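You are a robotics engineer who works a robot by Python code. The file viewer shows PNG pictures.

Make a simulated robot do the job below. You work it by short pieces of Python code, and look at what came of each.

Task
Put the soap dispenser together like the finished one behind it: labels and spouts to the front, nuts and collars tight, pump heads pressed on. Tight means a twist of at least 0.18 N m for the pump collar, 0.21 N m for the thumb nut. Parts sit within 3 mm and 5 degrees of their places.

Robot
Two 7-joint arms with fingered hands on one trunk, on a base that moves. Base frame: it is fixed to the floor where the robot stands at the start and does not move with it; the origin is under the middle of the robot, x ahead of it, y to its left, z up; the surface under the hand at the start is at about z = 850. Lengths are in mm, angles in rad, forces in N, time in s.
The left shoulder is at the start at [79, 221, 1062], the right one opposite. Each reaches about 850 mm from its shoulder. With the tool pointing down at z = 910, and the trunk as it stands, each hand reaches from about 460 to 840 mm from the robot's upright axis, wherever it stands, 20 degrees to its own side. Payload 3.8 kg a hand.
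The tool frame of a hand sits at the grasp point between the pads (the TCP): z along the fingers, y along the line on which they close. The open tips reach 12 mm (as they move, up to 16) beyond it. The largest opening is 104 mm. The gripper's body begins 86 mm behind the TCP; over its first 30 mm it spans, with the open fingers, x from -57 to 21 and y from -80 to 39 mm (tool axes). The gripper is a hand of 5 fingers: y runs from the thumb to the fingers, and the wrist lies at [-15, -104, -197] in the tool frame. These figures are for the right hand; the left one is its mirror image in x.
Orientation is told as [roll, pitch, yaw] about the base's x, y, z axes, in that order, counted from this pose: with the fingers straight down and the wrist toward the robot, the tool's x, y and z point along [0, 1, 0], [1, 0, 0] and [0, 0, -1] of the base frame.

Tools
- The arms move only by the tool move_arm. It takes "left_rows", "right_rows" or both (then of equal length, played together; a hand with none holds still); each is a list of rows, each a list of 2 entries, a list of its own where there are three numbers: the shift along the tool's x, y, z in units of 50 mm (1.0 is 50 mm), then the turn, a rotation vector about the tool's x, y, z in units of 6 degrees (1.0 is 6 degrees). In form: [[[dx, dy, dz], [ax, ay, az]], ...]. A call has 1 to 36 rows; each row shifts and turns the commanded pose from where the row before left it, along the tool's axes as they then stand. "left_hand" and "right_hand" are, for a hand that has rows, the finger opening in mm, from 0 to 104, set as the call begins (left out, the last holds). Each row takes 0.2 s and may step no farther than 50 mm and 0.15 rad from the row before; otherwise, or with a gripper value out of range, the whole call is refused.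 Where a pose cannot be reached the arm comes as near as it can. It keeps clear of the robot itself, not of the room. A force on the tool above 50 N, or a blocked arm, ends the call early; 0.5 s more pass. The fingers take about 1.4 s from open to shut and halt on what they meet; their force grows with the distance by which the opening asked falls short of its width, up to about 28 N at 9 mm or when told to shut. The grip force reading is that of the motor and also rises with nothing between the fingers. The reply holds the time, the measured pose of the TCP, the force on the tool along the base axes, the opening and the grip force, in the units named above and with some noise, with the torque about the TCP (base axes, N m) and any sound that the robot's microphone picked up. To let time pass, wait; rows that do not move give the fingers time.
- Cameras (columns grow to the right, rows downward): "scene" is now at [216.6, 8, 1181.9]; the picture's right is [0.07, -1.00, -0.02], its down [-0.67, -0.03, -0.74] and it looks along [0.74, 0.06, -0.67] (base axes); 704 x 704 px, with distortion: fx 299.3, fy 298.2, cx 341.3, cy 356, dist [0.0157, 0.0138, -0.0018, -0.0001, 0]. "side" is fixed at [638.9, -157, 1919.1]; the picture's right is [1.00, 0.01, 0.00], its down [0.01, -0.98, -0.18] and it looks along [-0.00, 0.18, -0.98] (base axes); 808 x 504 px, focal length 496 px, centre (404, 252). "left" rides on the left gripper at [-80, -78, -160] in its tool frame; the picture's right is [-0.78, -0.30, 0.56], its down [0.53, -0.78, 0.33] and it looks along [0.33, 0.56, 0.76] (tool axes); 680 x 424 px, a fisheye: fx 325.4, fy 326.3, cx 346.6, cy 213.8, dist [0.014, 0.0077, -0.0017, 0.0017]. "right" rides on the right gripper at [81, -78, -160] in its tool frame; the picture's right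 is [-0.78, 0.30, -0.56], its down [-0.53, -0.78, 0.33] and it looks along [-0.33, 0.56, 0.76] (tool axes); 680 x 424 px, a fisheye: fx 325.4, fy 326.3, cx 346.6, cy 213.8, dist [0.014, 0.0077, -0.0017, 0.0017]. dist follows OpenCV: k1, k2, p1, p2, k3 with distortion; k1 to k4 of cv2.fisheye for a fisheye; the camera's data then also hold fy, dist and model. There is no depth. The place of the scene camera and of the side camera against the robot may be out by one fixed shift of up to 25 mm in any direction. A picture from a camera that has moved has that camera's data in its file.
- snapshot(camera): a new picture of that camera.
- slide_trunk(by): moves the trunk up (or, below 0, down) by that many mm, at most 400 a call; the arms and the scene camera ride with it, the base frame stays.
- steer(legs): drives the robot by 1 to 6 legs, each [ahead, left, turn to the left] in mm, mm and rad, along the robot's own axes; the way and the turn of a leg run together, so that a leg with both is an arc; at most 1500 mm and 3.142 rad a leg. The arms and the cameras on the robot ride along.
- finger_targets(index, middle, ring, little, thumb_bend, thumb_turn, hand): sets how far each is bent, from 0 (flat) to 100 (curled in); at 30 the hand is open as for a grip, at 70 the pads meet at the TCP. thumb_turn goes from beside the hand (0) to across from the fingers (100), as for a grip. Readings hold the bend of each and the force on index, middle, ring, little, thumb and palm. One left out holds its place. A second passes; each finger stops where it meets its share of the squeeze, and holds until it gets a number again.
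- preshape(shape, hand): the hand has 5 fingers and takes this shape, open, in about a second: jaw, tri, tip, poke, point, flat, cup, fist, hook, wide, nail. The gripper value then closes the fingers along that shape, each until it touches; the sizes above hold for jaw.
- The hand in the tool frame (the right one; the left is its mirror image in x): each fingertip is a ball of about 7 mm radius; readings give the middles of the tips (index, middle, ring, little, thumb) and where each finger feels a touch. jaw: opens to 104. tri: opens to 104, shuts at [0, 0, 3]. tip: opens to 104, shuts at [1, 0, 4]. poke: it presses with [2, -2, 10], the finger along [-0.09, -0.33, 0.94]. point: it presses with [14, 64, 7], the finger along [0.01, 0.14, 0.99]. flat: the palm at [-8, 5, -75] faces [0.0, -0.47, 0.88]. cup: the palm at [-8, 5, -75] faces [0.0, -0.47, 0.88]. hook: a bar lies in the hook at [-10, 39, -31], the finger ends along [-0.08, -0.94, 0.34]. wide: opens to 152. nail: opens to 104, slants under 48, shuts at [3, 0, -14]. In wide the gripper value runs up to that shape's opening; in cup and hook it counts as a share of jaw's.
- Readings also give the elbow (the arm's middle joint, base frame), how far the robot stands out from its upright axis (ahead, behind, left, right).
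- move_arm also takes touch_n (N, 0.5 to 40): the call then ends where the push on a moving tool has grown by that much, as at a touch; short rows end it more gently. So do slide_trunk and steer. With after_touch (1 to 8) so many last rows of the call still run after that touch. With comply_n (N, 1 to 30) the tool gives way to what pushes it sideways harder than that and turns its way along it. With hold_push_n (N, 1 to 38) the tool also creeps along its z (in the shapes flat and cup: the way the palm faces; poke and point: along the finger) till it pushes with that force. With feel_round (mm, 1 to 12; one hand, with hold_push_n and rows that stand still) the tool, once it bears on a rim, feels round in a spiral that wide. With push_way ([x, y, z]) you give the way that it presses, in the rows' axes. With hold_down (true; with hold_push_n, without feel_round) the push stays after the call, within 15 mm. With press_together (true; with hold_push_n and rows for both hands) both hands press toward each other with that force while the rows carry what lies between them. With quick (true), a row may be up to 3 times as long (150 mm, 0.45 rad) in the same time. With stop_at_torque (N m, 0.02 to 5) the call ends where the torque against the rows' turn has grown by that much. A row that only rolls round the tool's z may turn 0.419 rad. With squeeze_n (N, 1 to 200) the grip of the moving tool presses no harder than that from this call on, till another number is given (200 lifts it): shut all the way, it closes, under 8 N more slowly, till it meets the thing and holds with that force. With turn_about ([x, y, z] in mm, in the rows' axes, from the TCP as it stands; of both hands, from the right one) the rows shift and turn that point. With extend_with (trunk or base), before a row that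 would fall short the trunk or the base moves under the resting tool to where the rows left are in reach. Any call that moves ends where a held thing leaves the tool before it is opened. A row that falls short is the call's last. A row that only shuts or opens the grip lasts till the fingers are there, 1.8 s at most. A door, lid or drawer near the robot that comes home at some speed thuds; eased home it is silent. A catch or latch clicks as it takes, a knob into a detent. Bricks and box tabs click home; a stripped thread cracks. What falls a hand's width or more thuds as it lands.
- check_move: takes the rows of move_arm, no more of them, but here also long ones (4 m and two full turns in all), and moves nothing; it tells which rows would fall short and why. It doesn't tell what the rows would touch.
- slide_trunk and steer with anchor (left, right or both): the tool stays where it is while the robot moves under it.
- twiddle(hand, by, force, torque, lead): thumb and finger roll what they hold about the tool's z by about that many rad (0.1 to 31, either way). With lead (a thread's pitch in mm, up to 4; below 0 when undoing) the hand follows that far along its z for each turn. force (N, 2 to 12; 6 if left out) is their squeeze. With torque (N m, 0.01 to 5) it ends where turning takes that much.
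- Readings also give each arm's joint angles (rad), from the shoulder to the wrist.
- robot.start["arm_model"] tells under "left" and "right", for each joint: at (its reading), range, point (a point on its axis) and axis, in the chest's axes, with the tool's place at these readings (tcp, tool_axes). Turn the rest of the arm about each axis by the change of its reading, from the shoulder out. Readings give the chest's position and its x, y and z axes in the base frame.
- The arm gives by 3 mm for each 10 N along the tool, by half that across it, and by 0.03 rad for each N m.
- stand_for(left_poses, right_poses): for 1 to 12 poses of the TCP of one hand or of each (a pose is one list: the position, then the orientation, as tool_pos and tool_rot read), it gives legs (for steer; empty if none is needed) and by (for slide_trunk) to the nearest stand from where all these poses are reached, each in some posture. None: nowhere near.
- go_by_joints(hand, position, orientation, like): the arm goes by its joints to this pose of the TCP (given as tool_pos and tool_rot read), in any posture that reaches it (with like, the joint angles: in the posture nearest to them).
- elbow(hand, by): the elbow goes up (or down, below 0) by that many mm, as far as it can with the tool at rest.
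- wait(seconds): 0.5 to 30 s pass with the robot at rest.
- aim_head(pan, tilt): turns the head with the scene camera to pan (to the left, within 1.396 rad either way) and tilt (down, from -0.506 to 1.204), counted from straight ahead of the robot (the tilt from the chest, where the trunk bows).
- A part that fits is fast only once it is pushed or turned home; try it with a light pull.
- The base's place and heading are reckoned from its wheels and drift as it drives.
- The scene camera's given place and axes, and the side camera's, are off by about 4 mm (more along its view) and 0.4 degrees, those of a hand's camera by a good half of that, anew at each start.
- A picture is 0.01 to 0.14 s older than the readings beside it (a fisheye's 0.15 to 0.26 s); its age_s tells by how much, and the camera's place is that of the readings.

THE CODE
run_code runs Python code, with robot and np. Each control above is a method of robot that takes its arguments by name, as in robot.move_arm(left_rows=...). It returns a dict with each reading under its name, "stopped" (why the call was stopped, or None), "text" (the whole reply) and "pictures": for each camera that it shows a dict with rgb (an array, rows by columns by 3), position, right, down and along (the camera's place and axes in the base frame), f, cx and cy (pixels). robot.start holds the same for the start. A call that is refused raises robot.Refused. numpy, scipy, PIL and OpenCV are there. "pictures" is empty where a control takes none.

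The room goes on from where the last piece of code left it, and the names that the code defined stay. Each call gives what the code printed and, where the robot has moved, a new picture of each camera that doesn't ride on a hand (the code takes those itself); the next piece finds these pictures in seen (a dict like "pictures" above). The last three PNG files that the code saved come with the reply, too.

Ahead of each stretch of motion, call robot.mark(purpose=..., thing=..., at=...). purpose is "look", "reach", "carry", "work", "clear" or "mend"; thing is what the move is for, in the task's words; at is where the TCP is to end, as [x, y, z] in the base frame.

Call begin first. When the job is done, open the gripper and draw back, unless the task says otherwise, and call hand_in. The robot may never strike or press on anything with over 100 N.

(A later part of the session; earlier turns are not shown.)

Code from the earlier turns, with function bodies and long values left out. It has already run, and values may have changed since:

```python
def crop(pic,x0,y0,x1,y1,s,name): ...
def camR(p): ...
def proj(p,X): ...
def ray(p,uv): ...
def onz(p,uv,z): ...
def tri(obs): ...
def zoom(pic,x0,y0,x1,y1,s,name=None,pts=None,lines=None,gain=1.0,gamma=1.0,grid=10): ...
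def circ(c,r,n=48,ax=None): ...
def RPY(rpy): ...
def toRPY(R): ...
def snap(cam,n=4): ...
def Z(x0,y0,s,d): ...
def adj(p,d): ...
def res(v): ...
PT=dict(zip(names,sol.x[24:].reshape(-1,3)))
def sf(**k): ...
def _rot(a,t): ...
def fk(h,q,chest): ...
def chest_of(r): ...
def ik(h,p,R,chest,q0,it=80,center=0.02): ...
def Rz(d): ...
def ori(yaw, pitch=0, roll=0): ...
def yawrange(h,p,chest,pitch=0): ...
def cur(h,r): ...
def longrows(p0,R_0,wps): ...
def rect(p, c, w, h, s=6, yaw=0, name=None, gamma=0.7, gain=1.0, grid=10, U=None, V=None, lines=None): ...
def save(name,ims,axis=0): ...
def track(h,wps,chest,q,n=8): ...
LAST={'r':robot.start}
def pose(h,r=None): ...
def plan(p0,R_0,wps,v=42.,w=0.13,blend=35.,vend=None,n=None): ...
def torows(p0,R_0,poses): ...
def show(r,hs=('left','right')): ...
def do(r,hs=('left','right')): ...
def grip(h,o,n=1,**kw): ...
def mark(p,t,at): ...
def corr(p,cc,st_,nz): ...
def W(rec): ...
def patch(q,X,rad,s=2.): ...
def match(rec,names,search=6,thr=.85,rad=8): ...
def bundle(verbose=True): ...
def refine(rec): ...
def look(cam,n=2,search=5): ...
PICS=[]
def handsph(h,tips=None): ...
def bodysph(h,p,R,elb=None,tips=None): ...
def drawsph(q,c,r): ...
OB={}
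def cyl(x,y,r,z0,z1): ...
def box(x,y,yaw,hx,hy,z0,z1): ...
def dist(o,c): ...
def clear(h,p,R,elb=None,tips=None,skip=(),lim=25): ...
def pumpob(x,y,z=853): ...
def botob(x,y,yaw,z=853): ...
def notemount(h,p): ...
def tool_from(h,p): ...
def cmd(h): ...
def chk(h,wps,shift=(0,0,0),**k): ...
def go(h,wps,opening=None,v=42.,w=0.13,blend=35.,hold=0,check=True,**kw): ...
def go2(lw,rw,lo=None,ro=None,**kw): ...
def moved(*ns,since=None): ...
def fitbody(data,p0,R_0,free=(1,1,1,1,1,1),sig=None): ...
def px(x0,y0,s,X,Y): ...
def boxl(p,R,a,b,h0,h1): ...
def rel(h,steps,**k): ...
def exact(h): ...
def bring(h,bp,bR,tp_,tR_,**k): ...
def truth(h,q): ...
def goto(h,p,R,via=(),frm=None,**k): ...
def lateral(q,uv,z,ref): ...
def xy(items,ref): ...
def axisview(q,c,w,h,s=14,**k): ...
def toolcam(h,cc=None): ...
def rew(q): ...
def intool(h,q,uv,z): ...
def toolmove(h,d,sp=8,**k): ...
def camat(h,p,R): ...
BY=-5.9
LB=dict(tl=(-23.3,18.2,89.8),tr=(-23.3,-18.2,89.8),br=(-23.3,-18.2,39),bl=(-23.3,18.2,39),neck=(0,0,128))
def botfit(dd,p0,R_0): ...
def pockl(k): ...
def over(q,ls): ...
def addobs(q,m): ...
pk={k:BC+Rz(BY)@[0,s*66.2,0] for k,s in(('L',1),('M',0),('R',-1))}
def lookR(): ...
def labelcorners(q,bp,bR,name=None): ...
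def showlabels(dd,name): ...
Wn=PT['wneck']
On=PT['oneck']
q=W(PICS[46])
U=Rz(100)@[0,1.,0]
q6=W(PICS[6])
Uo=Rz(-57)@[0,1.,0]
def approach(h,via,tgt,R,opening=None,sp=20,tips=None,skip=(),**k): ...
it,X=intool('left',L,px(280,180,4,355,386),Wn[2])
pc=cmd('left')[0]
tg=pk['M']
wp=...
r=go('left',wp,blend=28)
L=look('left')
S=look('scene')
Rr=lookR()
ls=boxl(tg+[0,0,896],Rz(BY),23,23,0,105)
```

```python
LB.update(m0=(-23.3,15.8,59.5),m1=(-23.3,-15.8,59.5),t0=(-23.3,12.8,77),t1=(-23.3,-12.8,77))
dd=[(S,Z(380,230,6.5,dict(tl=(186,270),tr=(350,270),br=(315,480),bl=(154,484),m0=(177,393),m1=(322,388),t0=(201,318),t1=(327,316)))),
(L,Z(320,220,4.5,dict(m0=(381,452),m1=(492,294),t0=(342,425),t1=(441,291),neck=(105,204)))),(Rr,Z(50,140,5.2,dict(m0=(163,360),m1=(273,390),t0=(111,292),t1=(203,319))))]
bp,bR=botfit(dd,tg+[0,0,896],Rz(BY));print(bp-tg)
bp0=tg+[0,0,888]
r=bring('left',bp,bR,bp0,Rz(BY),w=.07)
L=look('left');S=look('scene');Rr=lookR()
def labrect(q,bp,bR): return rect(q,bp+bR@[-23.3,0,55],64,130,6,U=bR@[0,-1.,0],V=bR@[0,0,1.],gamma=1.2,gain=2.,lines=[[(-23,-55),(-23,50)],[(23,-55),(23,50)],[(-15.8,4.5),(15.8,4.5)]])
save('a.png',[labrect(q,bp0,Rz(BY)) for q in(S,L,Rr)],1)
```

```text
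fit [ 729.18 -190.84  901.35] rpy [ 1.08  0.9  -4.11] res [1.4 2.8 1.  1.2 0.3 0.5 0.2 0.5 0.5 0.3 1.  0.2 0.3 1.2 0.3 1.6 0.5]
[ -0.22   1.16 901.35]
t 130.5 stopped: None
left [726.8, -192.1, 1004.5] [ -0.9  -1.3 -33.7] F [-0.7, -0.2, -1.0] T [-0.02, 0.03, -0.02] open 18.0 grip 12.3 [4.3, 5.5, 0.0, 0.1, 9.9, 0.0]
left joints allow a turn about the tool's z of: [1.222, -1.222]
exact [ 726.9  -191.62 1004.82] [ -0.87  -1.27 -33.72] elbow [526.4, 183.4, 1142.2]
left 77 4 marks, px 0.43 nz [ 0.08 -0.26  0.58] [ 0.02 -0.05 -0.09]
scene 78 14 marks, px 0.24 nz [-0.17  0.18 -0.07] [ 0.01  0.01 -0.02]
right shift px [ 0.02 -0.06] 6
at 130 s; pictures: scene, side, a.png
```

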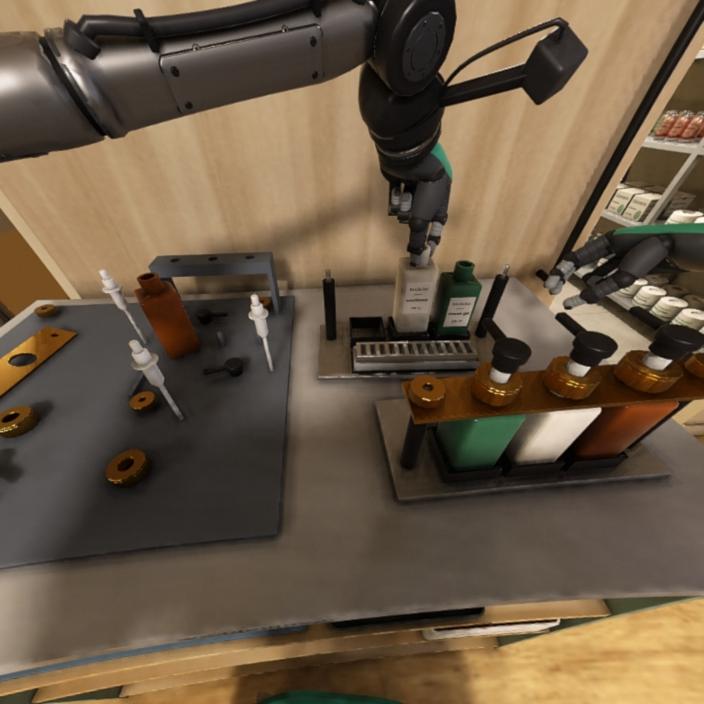

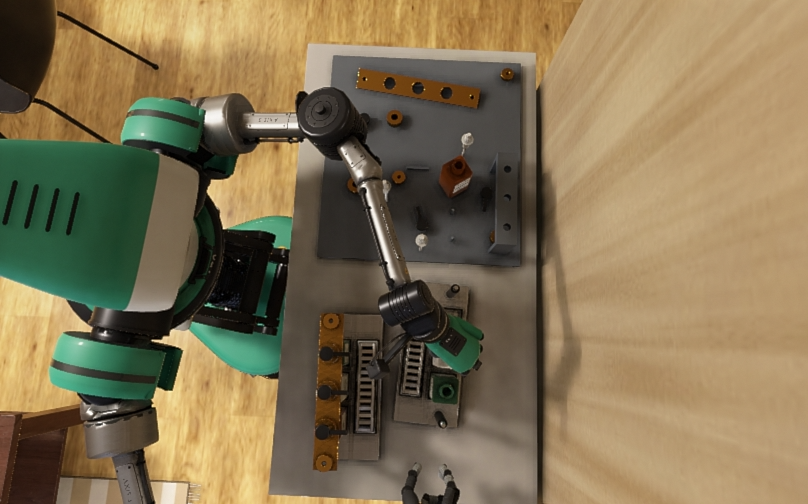

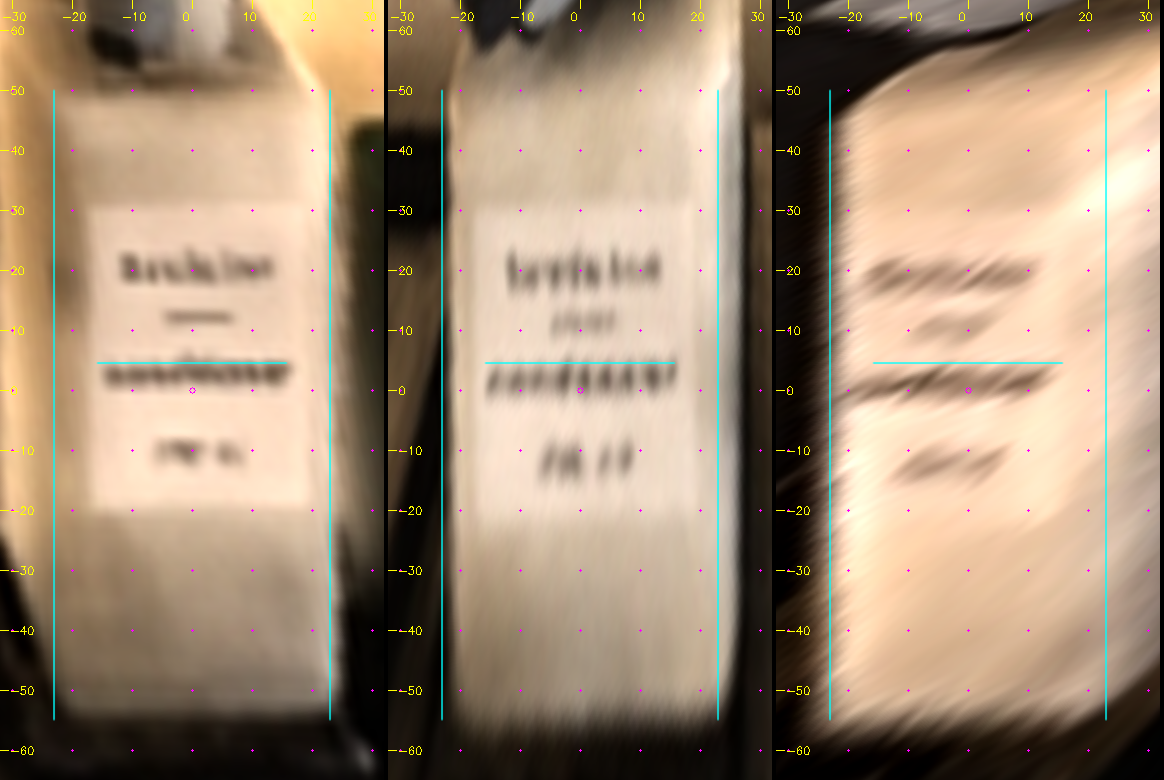

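```python
r=rel('left',[((1.5,.4,-.5),0,1.5),((1.5,.4,-10),0,2.5),((1.5,.4,-21),0,4),((1.5,.4,-29),0,2)],touch_n=4,blend=.5)
L=look('left');S=look('scene');Rr=lookR()
b0=tg+[0,0,860.5]
save('a.png',[labrect(q,b0,Rz(BY))[::2,::2] for q in(S,L,Rr)]+[zoom(S,380,250,490,370,3.2,grid=20)],1)
```

```text
t 133.7 stopped: stopped in row 13 (left hand): the force on the tool changed by as much as was asked; the commanded pose now lies on the row's line, as far along as the tool got
left [726.9, -191.9, 978.3] [ -0.9  -1.3 -33.7] F [-0.4, -0.9, 1.7] T [-0.02, -0.01, -0.04] open 18.1 grip 11.5 [4.7, 6.0, 0.0, 0.0, 10.3, 0.0]
left joints allow a turn about the tool's z of: [1.222, -1.396] | stopped in row 13 (left hand): the force on the tool changed by as much as was asked; the commanded pose now lies on the row's line, as far along as the tool got
exact [ 727.14 -191.83  978.56] [ -0.85  -1.29 -33.68] elbow [525.4, 190.5, 1129.1]
left 79 4 marks, px 0.42 nz [0.19 0.23 0.  ] [ 0.03 -0.02 -0.1 ]
scene 80 14 marks, px 0.23 nz [-0.41  0.2  -0.01] [-0.01 -0.02 -0.01]
right shift px [ 0.02 -0.21] 6
at 134 s; pictures: scene, side, a.png
```

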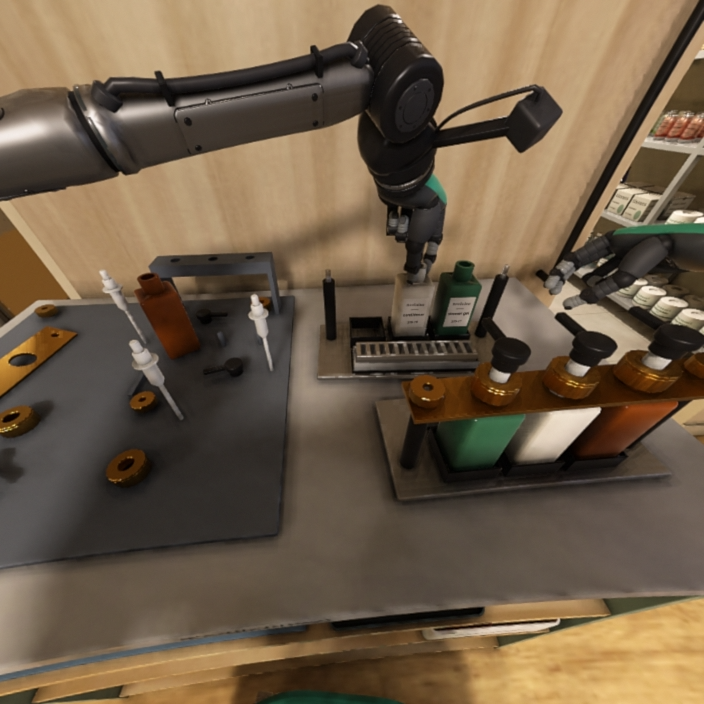

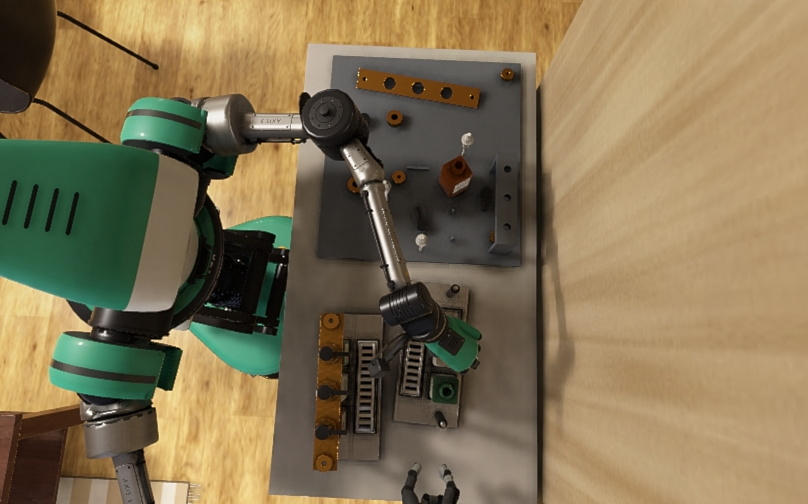

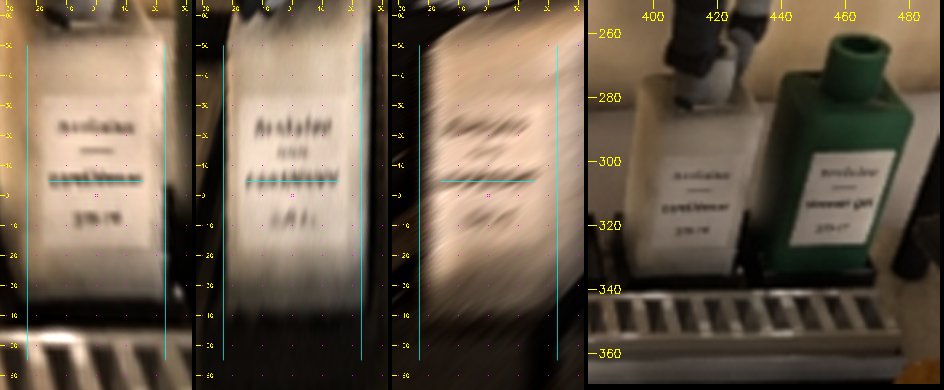

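```python
mark('clear','white bottle',(728,-192,1030))
r=grip('left',40)
OB['white']=botob(*pk['M'][:2],BY,860)
print(chk('left',[((727,-192,1035),ori(-34)),(On+[0,-30,60],ori(50)),(On+[0,0,-6],ori(60)),(On+[0,0,150],None),((738,-60,1130),ori(-55)),(pk['L']+[0,0,1100],ori(-69)),(pk['L']+[0,0,980],None)]))
print(clear('left',On-[0,0,7],ori(60),None,r['left_fingertips']),clear('left',pk['L']+[0,0,980],ori(-69),None,r['left_fingertips']))
mark('reach','orange bottle',On-[0,0,6])
r=approach('left',[((727,-192,1038),ori(-34),30),(On+[-5,-50,65],ori(50)),(On+[0,0,45],ori(60))],On+[0,0,18],None)
L=look('left');S=look('scene')
zoom(L,240,120,560,400,3,'a.png',grid=20,gamma=.7,pts=proj(L,[On]));print(truth('left',L)[0])
```

```text
t 135.2 stopped: None
left [728.4, -191.4, 978.7] [ -0.9  -1.3 -33.7] F [0.8, -0.5, 1.0] T [-0.02, -0.01, 0.01] open 40.6 grip 0.0 [0.0, 0.0, 0.0, 0.1, 0.0, 0.0]
left joints allow a turn about the tool's z of: [1.222, -1.396]
every row is in reach | 
{'pump3': (14.6, 29), 'orange': (3.3, 30)} {'rodL': (19.7, 40), 'white': (9.2, 25)}
near {'white': (8.0, 30)}
t 139.2 stopped: None
left [749.2, 175.2, 1006.6] [-0.2 -0.1 59.5] F [0.1, -0.7, -0.2] T [0.01, -0.01, -0.01] open 40.6 grip 0.1 [0.0, 0.1, 0.1, 0.0, 0.1, 0.0]
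left joints allow a turn about the tool's z of: [3.316, -1.047]
exact [ 750.82  174.45 1006.35] [-0.22 -0.09 59.56] elbow [467.4, 342.1, 1185.4]
left 81 7 marks, px 1.16 nz [-0.1   1.2   2.46] [ 0.01  0.08 -0.03]
scene 82 15 marks, px 0.20 nz [-0.08 -0.11 -0.08] [ 0.01  0.01 -0.  ]
[ 752.17  174.93 1008.6 ]
at 139 s; pictures: scene, side, a.png
```

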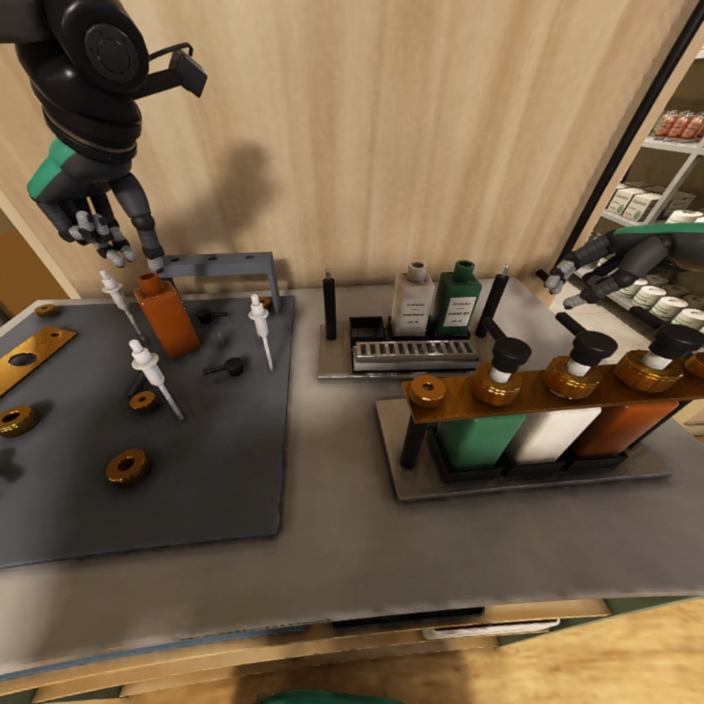

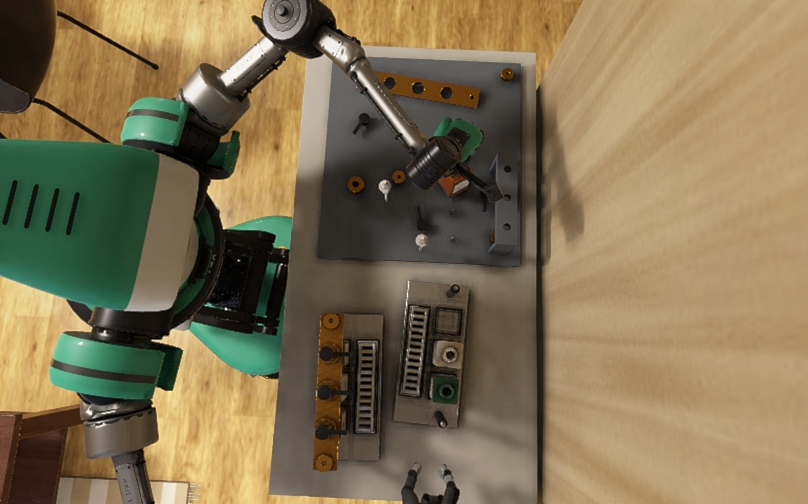

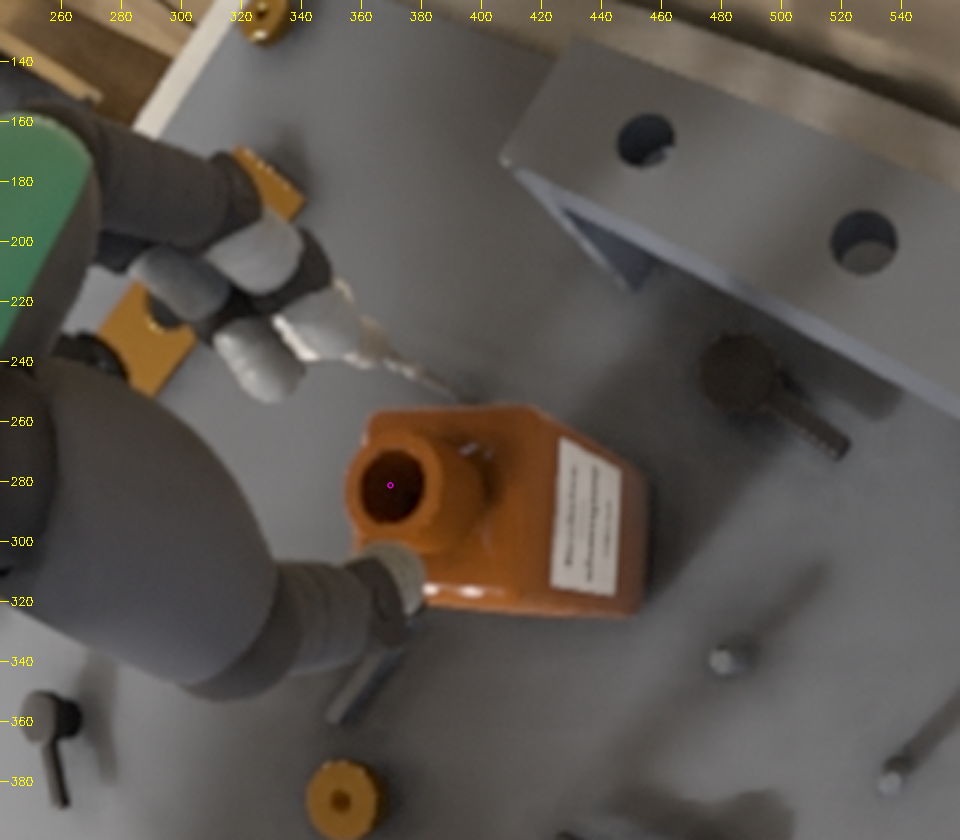

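```python
def intool2(h,uv,z):
    """pixel at map height z in the tool frame, from the hand camera's mount and the arm's own height"""
    p,R=exact(h);X=onz(camat(h,p,R),uv,z);return R.T@(X-p),X
addobs(L,Z(240,120,3,dict(oneck=(392,486),rk1=(646,139),rk2=(864,242),nut1=(340,801),head3=(738,372),nut2=(262,13),head2=(38,716))))
it,X=intool2('left',px(240,120,3,392,486),On[2]);print(it,X)
r=toolmove('left',(it[0]-.2,it[1]-.3,it[2]+6.5),10)
r=grip('left',0,n=3,squeeze_n=12);print(r['left_fingertips'],r['left_touch'])
assert r['left_grasp_force']>6
moved('oneck');del OB['orange']
pc=cmd('left')[0];tg=pk['L'];mark('carry','orange bottle',tg+[0,0,982])
wp=[(pc+[0,0,150],None),((738,-60,1135),ori(-55)),(tg+[0,0,1122],ori(-68)),(tg+[0,0,1060],None,30),(tg+[0,0,1018],None,14)]
r=go('left',wp,blend=22);print(r['left_fingertips'],r['left_touch'])
L=look('left');S=look('scene');Rr=lookR()
b0=tg+[0,0,897]
dd=[(q,labelcorners(q,b0,Rz(BY))) for q in(S,L,Rr)];showlabels(dd,'a.png')
bp,bR=botfit(dd,b0,Rz(BY));print(bp-tg)
```

```text
[ 0.68 -3.44 20.76] [748.54 171.83 985.59]
t 140.5 stopped: None
left [747.8, 171.1, 978.2] [-0.1 -0.1 60.1] F [0.5, 1.7, 0.0] T [-0.01, -0.01, 0.0] open 40.6 grip 0.1 [0.0, 0.1, 0.1, 0.0, 0.1, 0.0]
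left joints allow a turn about the tool's z of: [3.491, -1.222]
exact [748.47 169.98 978.6 ] [-0.13 -0.06 60.09] elbow [474.1, 344.5, 1173.2]
t 142.6 stopped: None
left [747.8, 171.4, 978.4] [-0.1 -0.1 60.1] F [0.0, 0.2, -0.3] T [0.01, -0.02, 0.01] open 18.1 grip 12.3 [4.4, 6.3, 0.1, 0.0, 10.3, 0.1]
left joints allow a turn about the tool's z of: [3.491, -1.222]
[[-9.0, 14.6, 4.1], [8.8, 16.9, 4.8], [25.4, -6.8, -62.8], [36.1, -6.4, -67.9], [0.4, -15.6, 2.7]] [[-5.0, 11.8, 3.3], [7.9, 12.7, 4.1], None, None, [1.8, -10.7, 3.1]]
t 148.6 stopped: None
left [735.5, -125.2, 1018.0] [  0.3   0.2 -67.7] F [-0.1, -0.3, -0.8] T [-0.01, 0.01, 0.0] open 16.9 grip 12.2 [5.2, 8.0, 0.0, 0.1, 10.4, 0.1]
left joints allow a turn about the tool's z of: [0.698, -2.269]
exact [ 736.12 -125.19 1017.88] [  0.37   0.26 -67.84] elbow [522.9, 234.9, 1135.8]
[[-7.3, 13.0, 4.8], [9.1, 15.9, 3.1], [26.0, -3.9, -65.3], [36.8, -5.5, -69.9], [-0.3, -16.6, 3.0]] [[-4.4, 10.3, 4.8], [7.4, 11.7, 3.2], None, None, [2.2, -12.5, 2.9]]
left 83 3 marks, px 0.24 nz [-1.88 -0.22  1.78] [-0.01  0.05 -0.08]
scene 84 14 marks, px 0.25 nz [-0.22 -0.   -0.2 ] [ 0.01 -0.01  0.  ]
right shift px [-0.31 -0.02] 5
fit [ 739.8  -125.23  898.1 ] rpy [-0.54 -1.   -8.46] res [ 0.8  1.3  1.   1.6  0.3  1.   0.1  0.6  1.8  0.4 31.8 20.5]
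[  3.59   0.92 898.1 ]
at 149 s; pictures: scene, side, a.png
```

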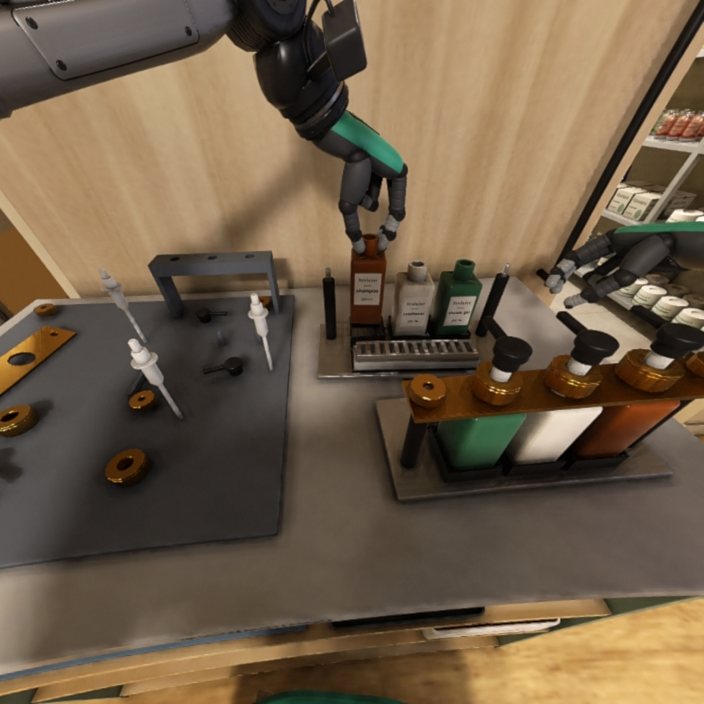

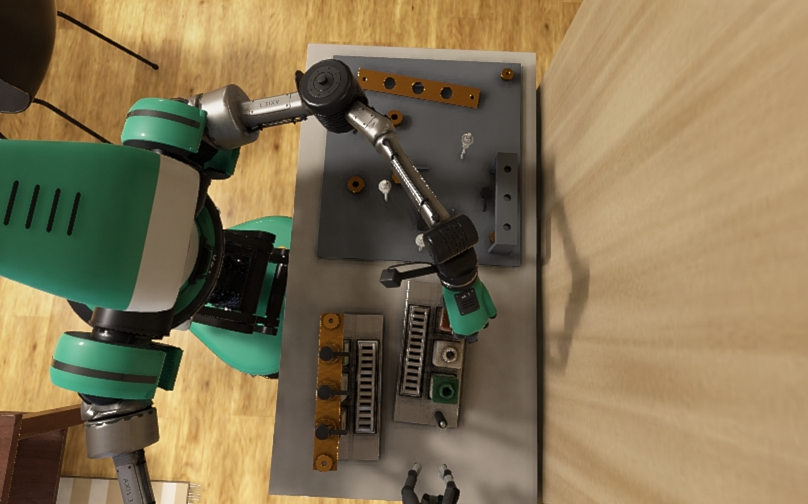

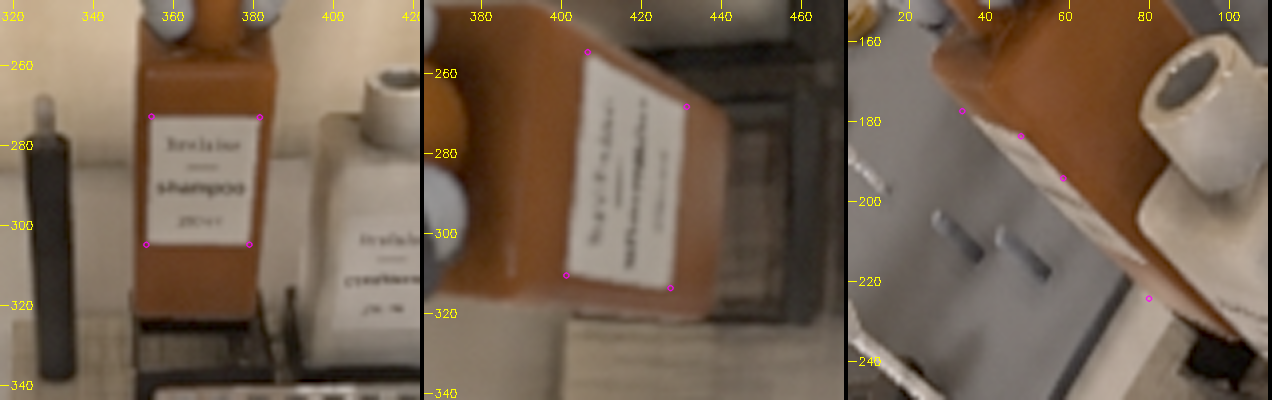

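```python
b0=tg+[0,0,888]
r=bring('left',bp,bR,b0,Rz(BY),w=.07);print(r['left_fingertips'])
L=look('left');S=look('scene');Rr=lookR()
dd=[(q,labelcorners(q,b0,Rz(BY))) for q in(S,L,Rr)];dd[2]=(Rr,{k:v for k,v in dd[2][1].items() if k in('tl','tr')})
bp,bR=botfit(dd,b0,Rz(BY));print(bp-tg)
save('a.png',[labrect(q,b0,Rz(BY)) for q in(S,L,Rr)],1)
ls=pockl('L');zoom(L,390,240,490,340,6,'b.png',grid=20,gamma=.45,lines=over(L,ls+boxl(bp,bR,23,23,0,0)[:1]));
```

```text
t 149.5 stopped: None
left [734.1, -127.5, 1008.0] [ -0.5   1.4 -65.4] F [-0.2, -0.5, 0.2] T [-0.01, -0.01, 0.0] open 16.9 grip 12.1 [5.3, 8.0, 0.1, 0.0, 10.3, 0.1]
left joints allow a turn about the tool's z of: [0.698, -2.094]
exact [ 734.73 -127.67 1008.6 ] [ -0.44   1.35 -65.43] elbow [524.4, 233.2, 1135.7]
[[-7.3, 13.0, 4.8], [9.1, 15.9, 3.1], [26.0, -3.9, -65.3], [36.8, -5.5, -69.9], [-0.3, -16.6, 3.0]]
left 85 5 marks, px 1.88 nz [-0.8  -0.26  0.96] [-0.04  0.01 -0.16]
scene 86 14 marks, px 0.32 nz [-0.25  0.03 -0.13] [ 0.02  0.   -0.  ]
right shift px [ 0.25 -0.03] 5
fit [ 736.99 -126.16  890.11] rpy [ 0.27  0.03 -6.74] res [1.6 1.9 1.7 1.6 0.4 0.6 0.3 0.3 1.3 1.2]
[  0.78  -0.01 890.11]
at 150 s; pictures: scene, side, a.png, b.png
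```

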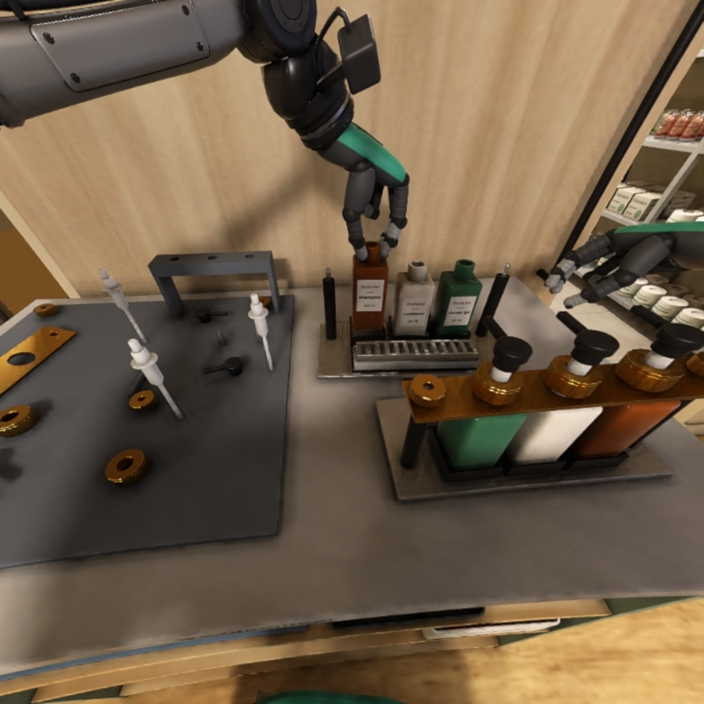

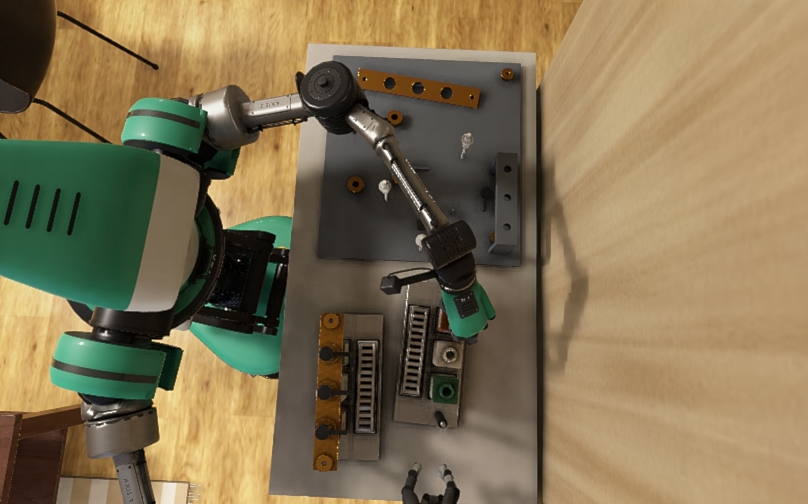

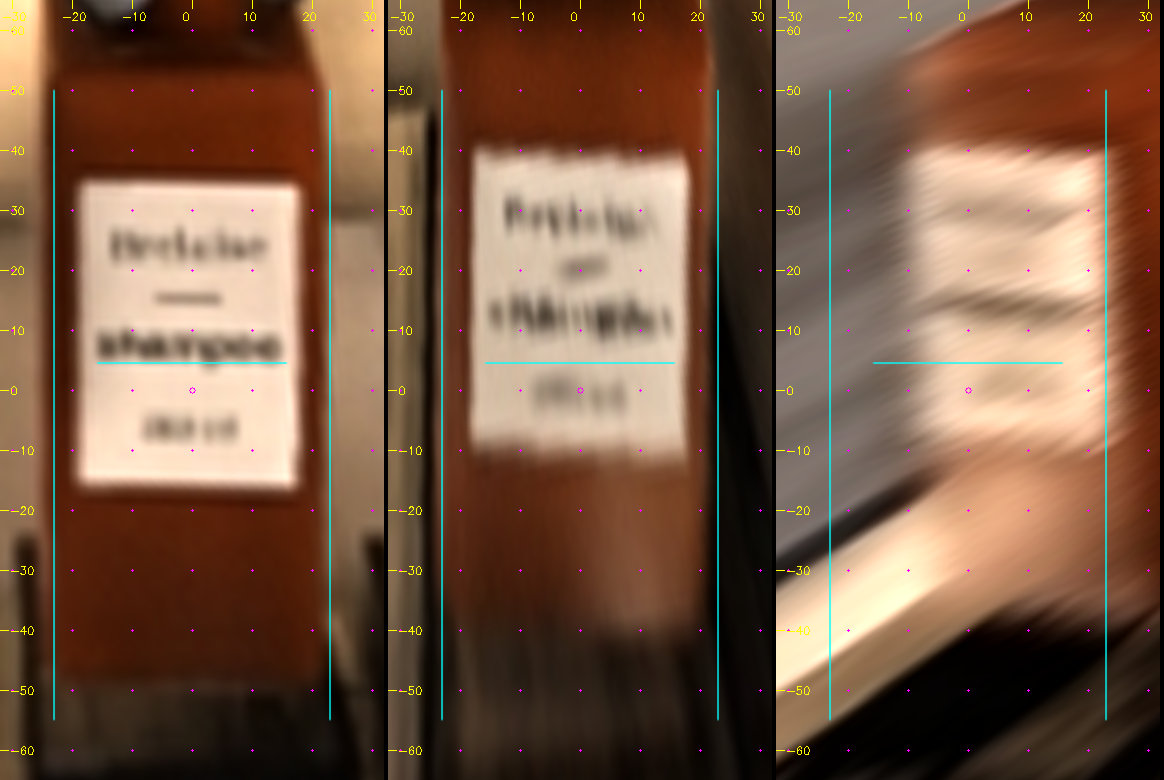

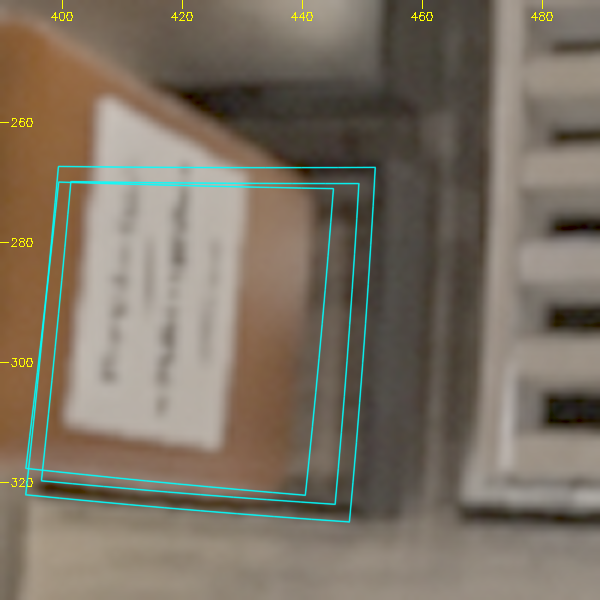

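```python
r=rel('left',[((-2.0,.0,-.3),.8,1.5),((-2.0,0,-10),.8,2.5),((-2.0,0,-21),.8,4),((-2.0,0,-30),.8,2)],touch_n=4,blend=.5)
L=look('left');S=look('scene');Rr=lookR()
b0=tg+[0,0,860.5]
save('a.png',[labrect(q,b0,Rz(BY))[::2,::2] for q in(S,L,Rr)]+[zoom(S,320,240,490,360,3.2,grid=20)],1)
```

```text
t 152.6 stopped: None
left [733.5, -127.8, 979.8] [ -0.5   1.3 -64.9] F [-0.4, 0.0, 3.5] T [0.03, -0.02, 0.01] open 16.9 grip 11.8 [5.2, 8.1, 0.0, 0.0, 11.0, 0.1]
left joints allow a turn about the tool's z of: [0.873, -2.269]
exact [ 733.15 -128.31  980.46] [ -0.4    1.27 -64.89] elbow [523.2, 240.6, 1127.9]
left 87 6 marks, px 1.09 nz [-0.83  0.18 -0.17] [0.02 0.01 0.04]
scene 88 15 marks, px 0.30 nz [-0.17  0.29 -0.12] [ 0.02  0.   -0.03]
right shift px [ 0.25 -0.29] 5
at 153 s; pictures: scene, side, a.png
```

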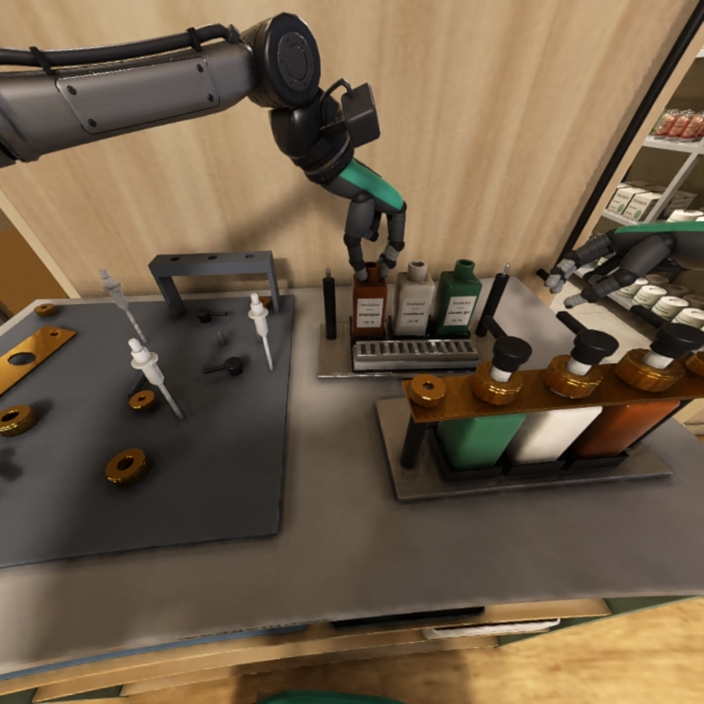

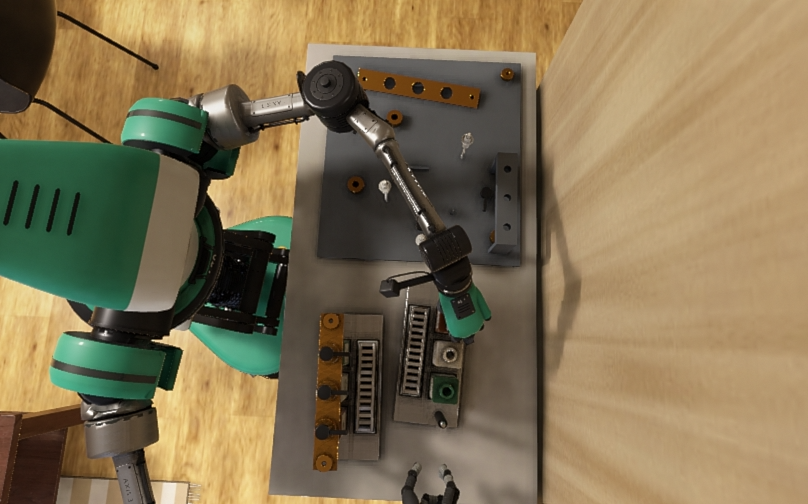

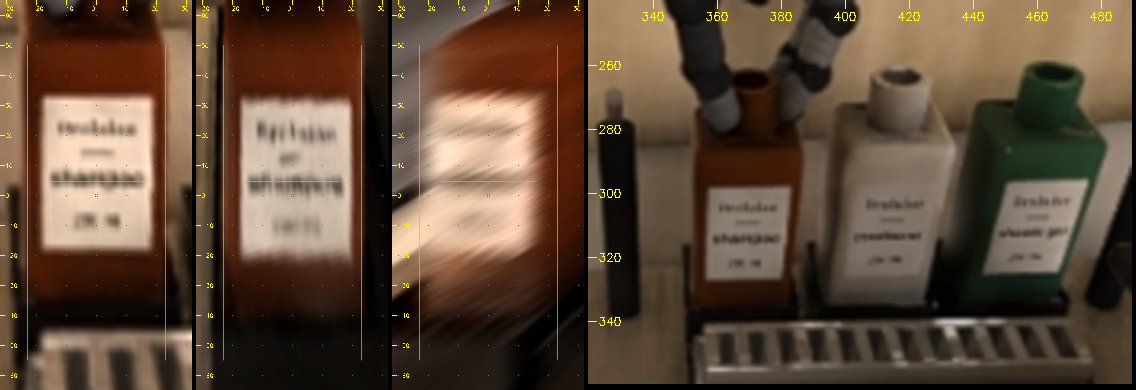

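```python
mark('clear','orange bottle',(735,-127,1030))
r=grip('left',40)
OB['orange']=botob(*pk['L'][:2],BY,860)
def platedata(w):
    PL=dict(s1=(-125,0,0),h1=(-66.2,0,0),h2=(0,0,0),h3=(66.2,0,0),s2=(125,0,0),fr=(140,-w,0),fl=(140,w,0),nr=(-140,-w,0),nl=(-140,w,0))
    dd=[(24,Z(0,0,2,dict(s2=(768,740),h3=(939,747),h2=(1154,735),fr=(741,679),fl=(719,797)))),(46,Z(0,0,1.6,dict(s2=(461,650),s1=(774,599),h3=(518,645),h2=(594,636),h1=(684,620),nr=(792,558),nl=(805,627),fr=(451,626)))),
    (5,Z(0,0,2,dict(s2=(689,435),h3=(703,509),h2=(721,602),s1=(757,793),fr=(714,407),fl=(658,425),nr=(798,812),nl=(729,823)))),(0,Z(40,215,6,dict(s1=(224,845),h1=(410,710),nl=(85,857),nr=(258,916)))),(1,Z(310,50,6,dict(s1=(326,174),h1=(478,200),h2=(648,228),h3=(820,256),s2=(972,282),fl=(1023,234),fr=(1003,350))))]
    return [(W(PICS[i]),PL[k],v) for i,z in dd for k,v in z.items()]
for w in(21,22,23): pp,pR=fitbody(platedata(w),(670,401,871),Rz(-9.5))
pp,pR=fitbody(platedata(22),(670,401,871),Rz(-9.5))
print(pp+pR@[0,22,0],pp+pR@[0,-22,0],PT['mat_nr'],PT['col2'],PT['nut2'])
save('a.png',[rect(W(PICS[i]),pp,120,90,5.5,U=pR@[1.,0,0],V=pR@[0,1.,0],gamma=.6) for i in(24,46)],1)
zoom(W(PICS[0]),45,290,175,380,9,'b.png',gamma=.6);
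```

```text
t 154.3 stopped: None
left [733.4, -128.0, 978.4] [ -0.5   1.3 -64.9] F [-1.0, -0.4, 0.2] T [0.02, -0.02, 0.0] open 39.5 grip 0.1 [0.0, 0.1, 0.1, 0.1, 0.1, 0.1]
left joints allow a turn about the tool's z of: [0.873, -2.269]
fit [670.82 400.4  871.  ] rpy [16.58 -0.12 -9.94] res [0.3 1.2 0.2 1.2 2.  0.6 0.9 1.  0.6 0.2 0.3 1.2 1.4 0.4 0.4 0.3 0.4 0.8 1.  1.3 0.6 0.4 0.1 0.3 0.7 0.2 0.3 0.1 0.2 0.2 0.2 0.8]
fit [670.86 400.47 870.9 ] rpy [16.03 -0.12 -9.92] res [0.2 1.1 0.3 0.3 0.4 0.6 0.9 1.  0.6 0.2 1.  0.9 0.9 0.4 0.4 0.3 0.4 0.6 0.5 1.  0.9 0.5 0.1 0.9 0.2 0.2 0.3 0.1 0.2 0.2 0.6 0.5]
fit [670.88 400.48 870.88] rpy [15.53 -0.07 -9.91] res [0.2 1.1 0.4 1.4 1.  0.6 0.8 1.  0.6 0.2 2.  1.6 0.8 0.4 0.4 0.3 0.4 0.9 0.7 1.3 1.6 0.4 0.1 1.6 0.6 0.2 0.3 0.1 0.2 0.2 1.  0.5]
fit [670.86 400.47 870.9 ] rpy [16.03 -0.12 -9.92] res [0.2 1.1 0.3 0.3 0.4 0.6 0.9 1.  0.6 0.2 1.  0.9 0.9 0.4 0.4 0.3 0.4 0.6 0.5 1.  0.9 0.5 0.1 0.9 0.2 0.2 0.3 0.1 0.2 0.2 0.6 0.5]
[674.49 421.3  876.98] [667.23 379.64 864.83] [452.92   8.81 853.9 ] [618.17 326.38 877.34] [874.85 436.32 875.33]
at 154 s; pictures: scene, side, a.png, b.png
```

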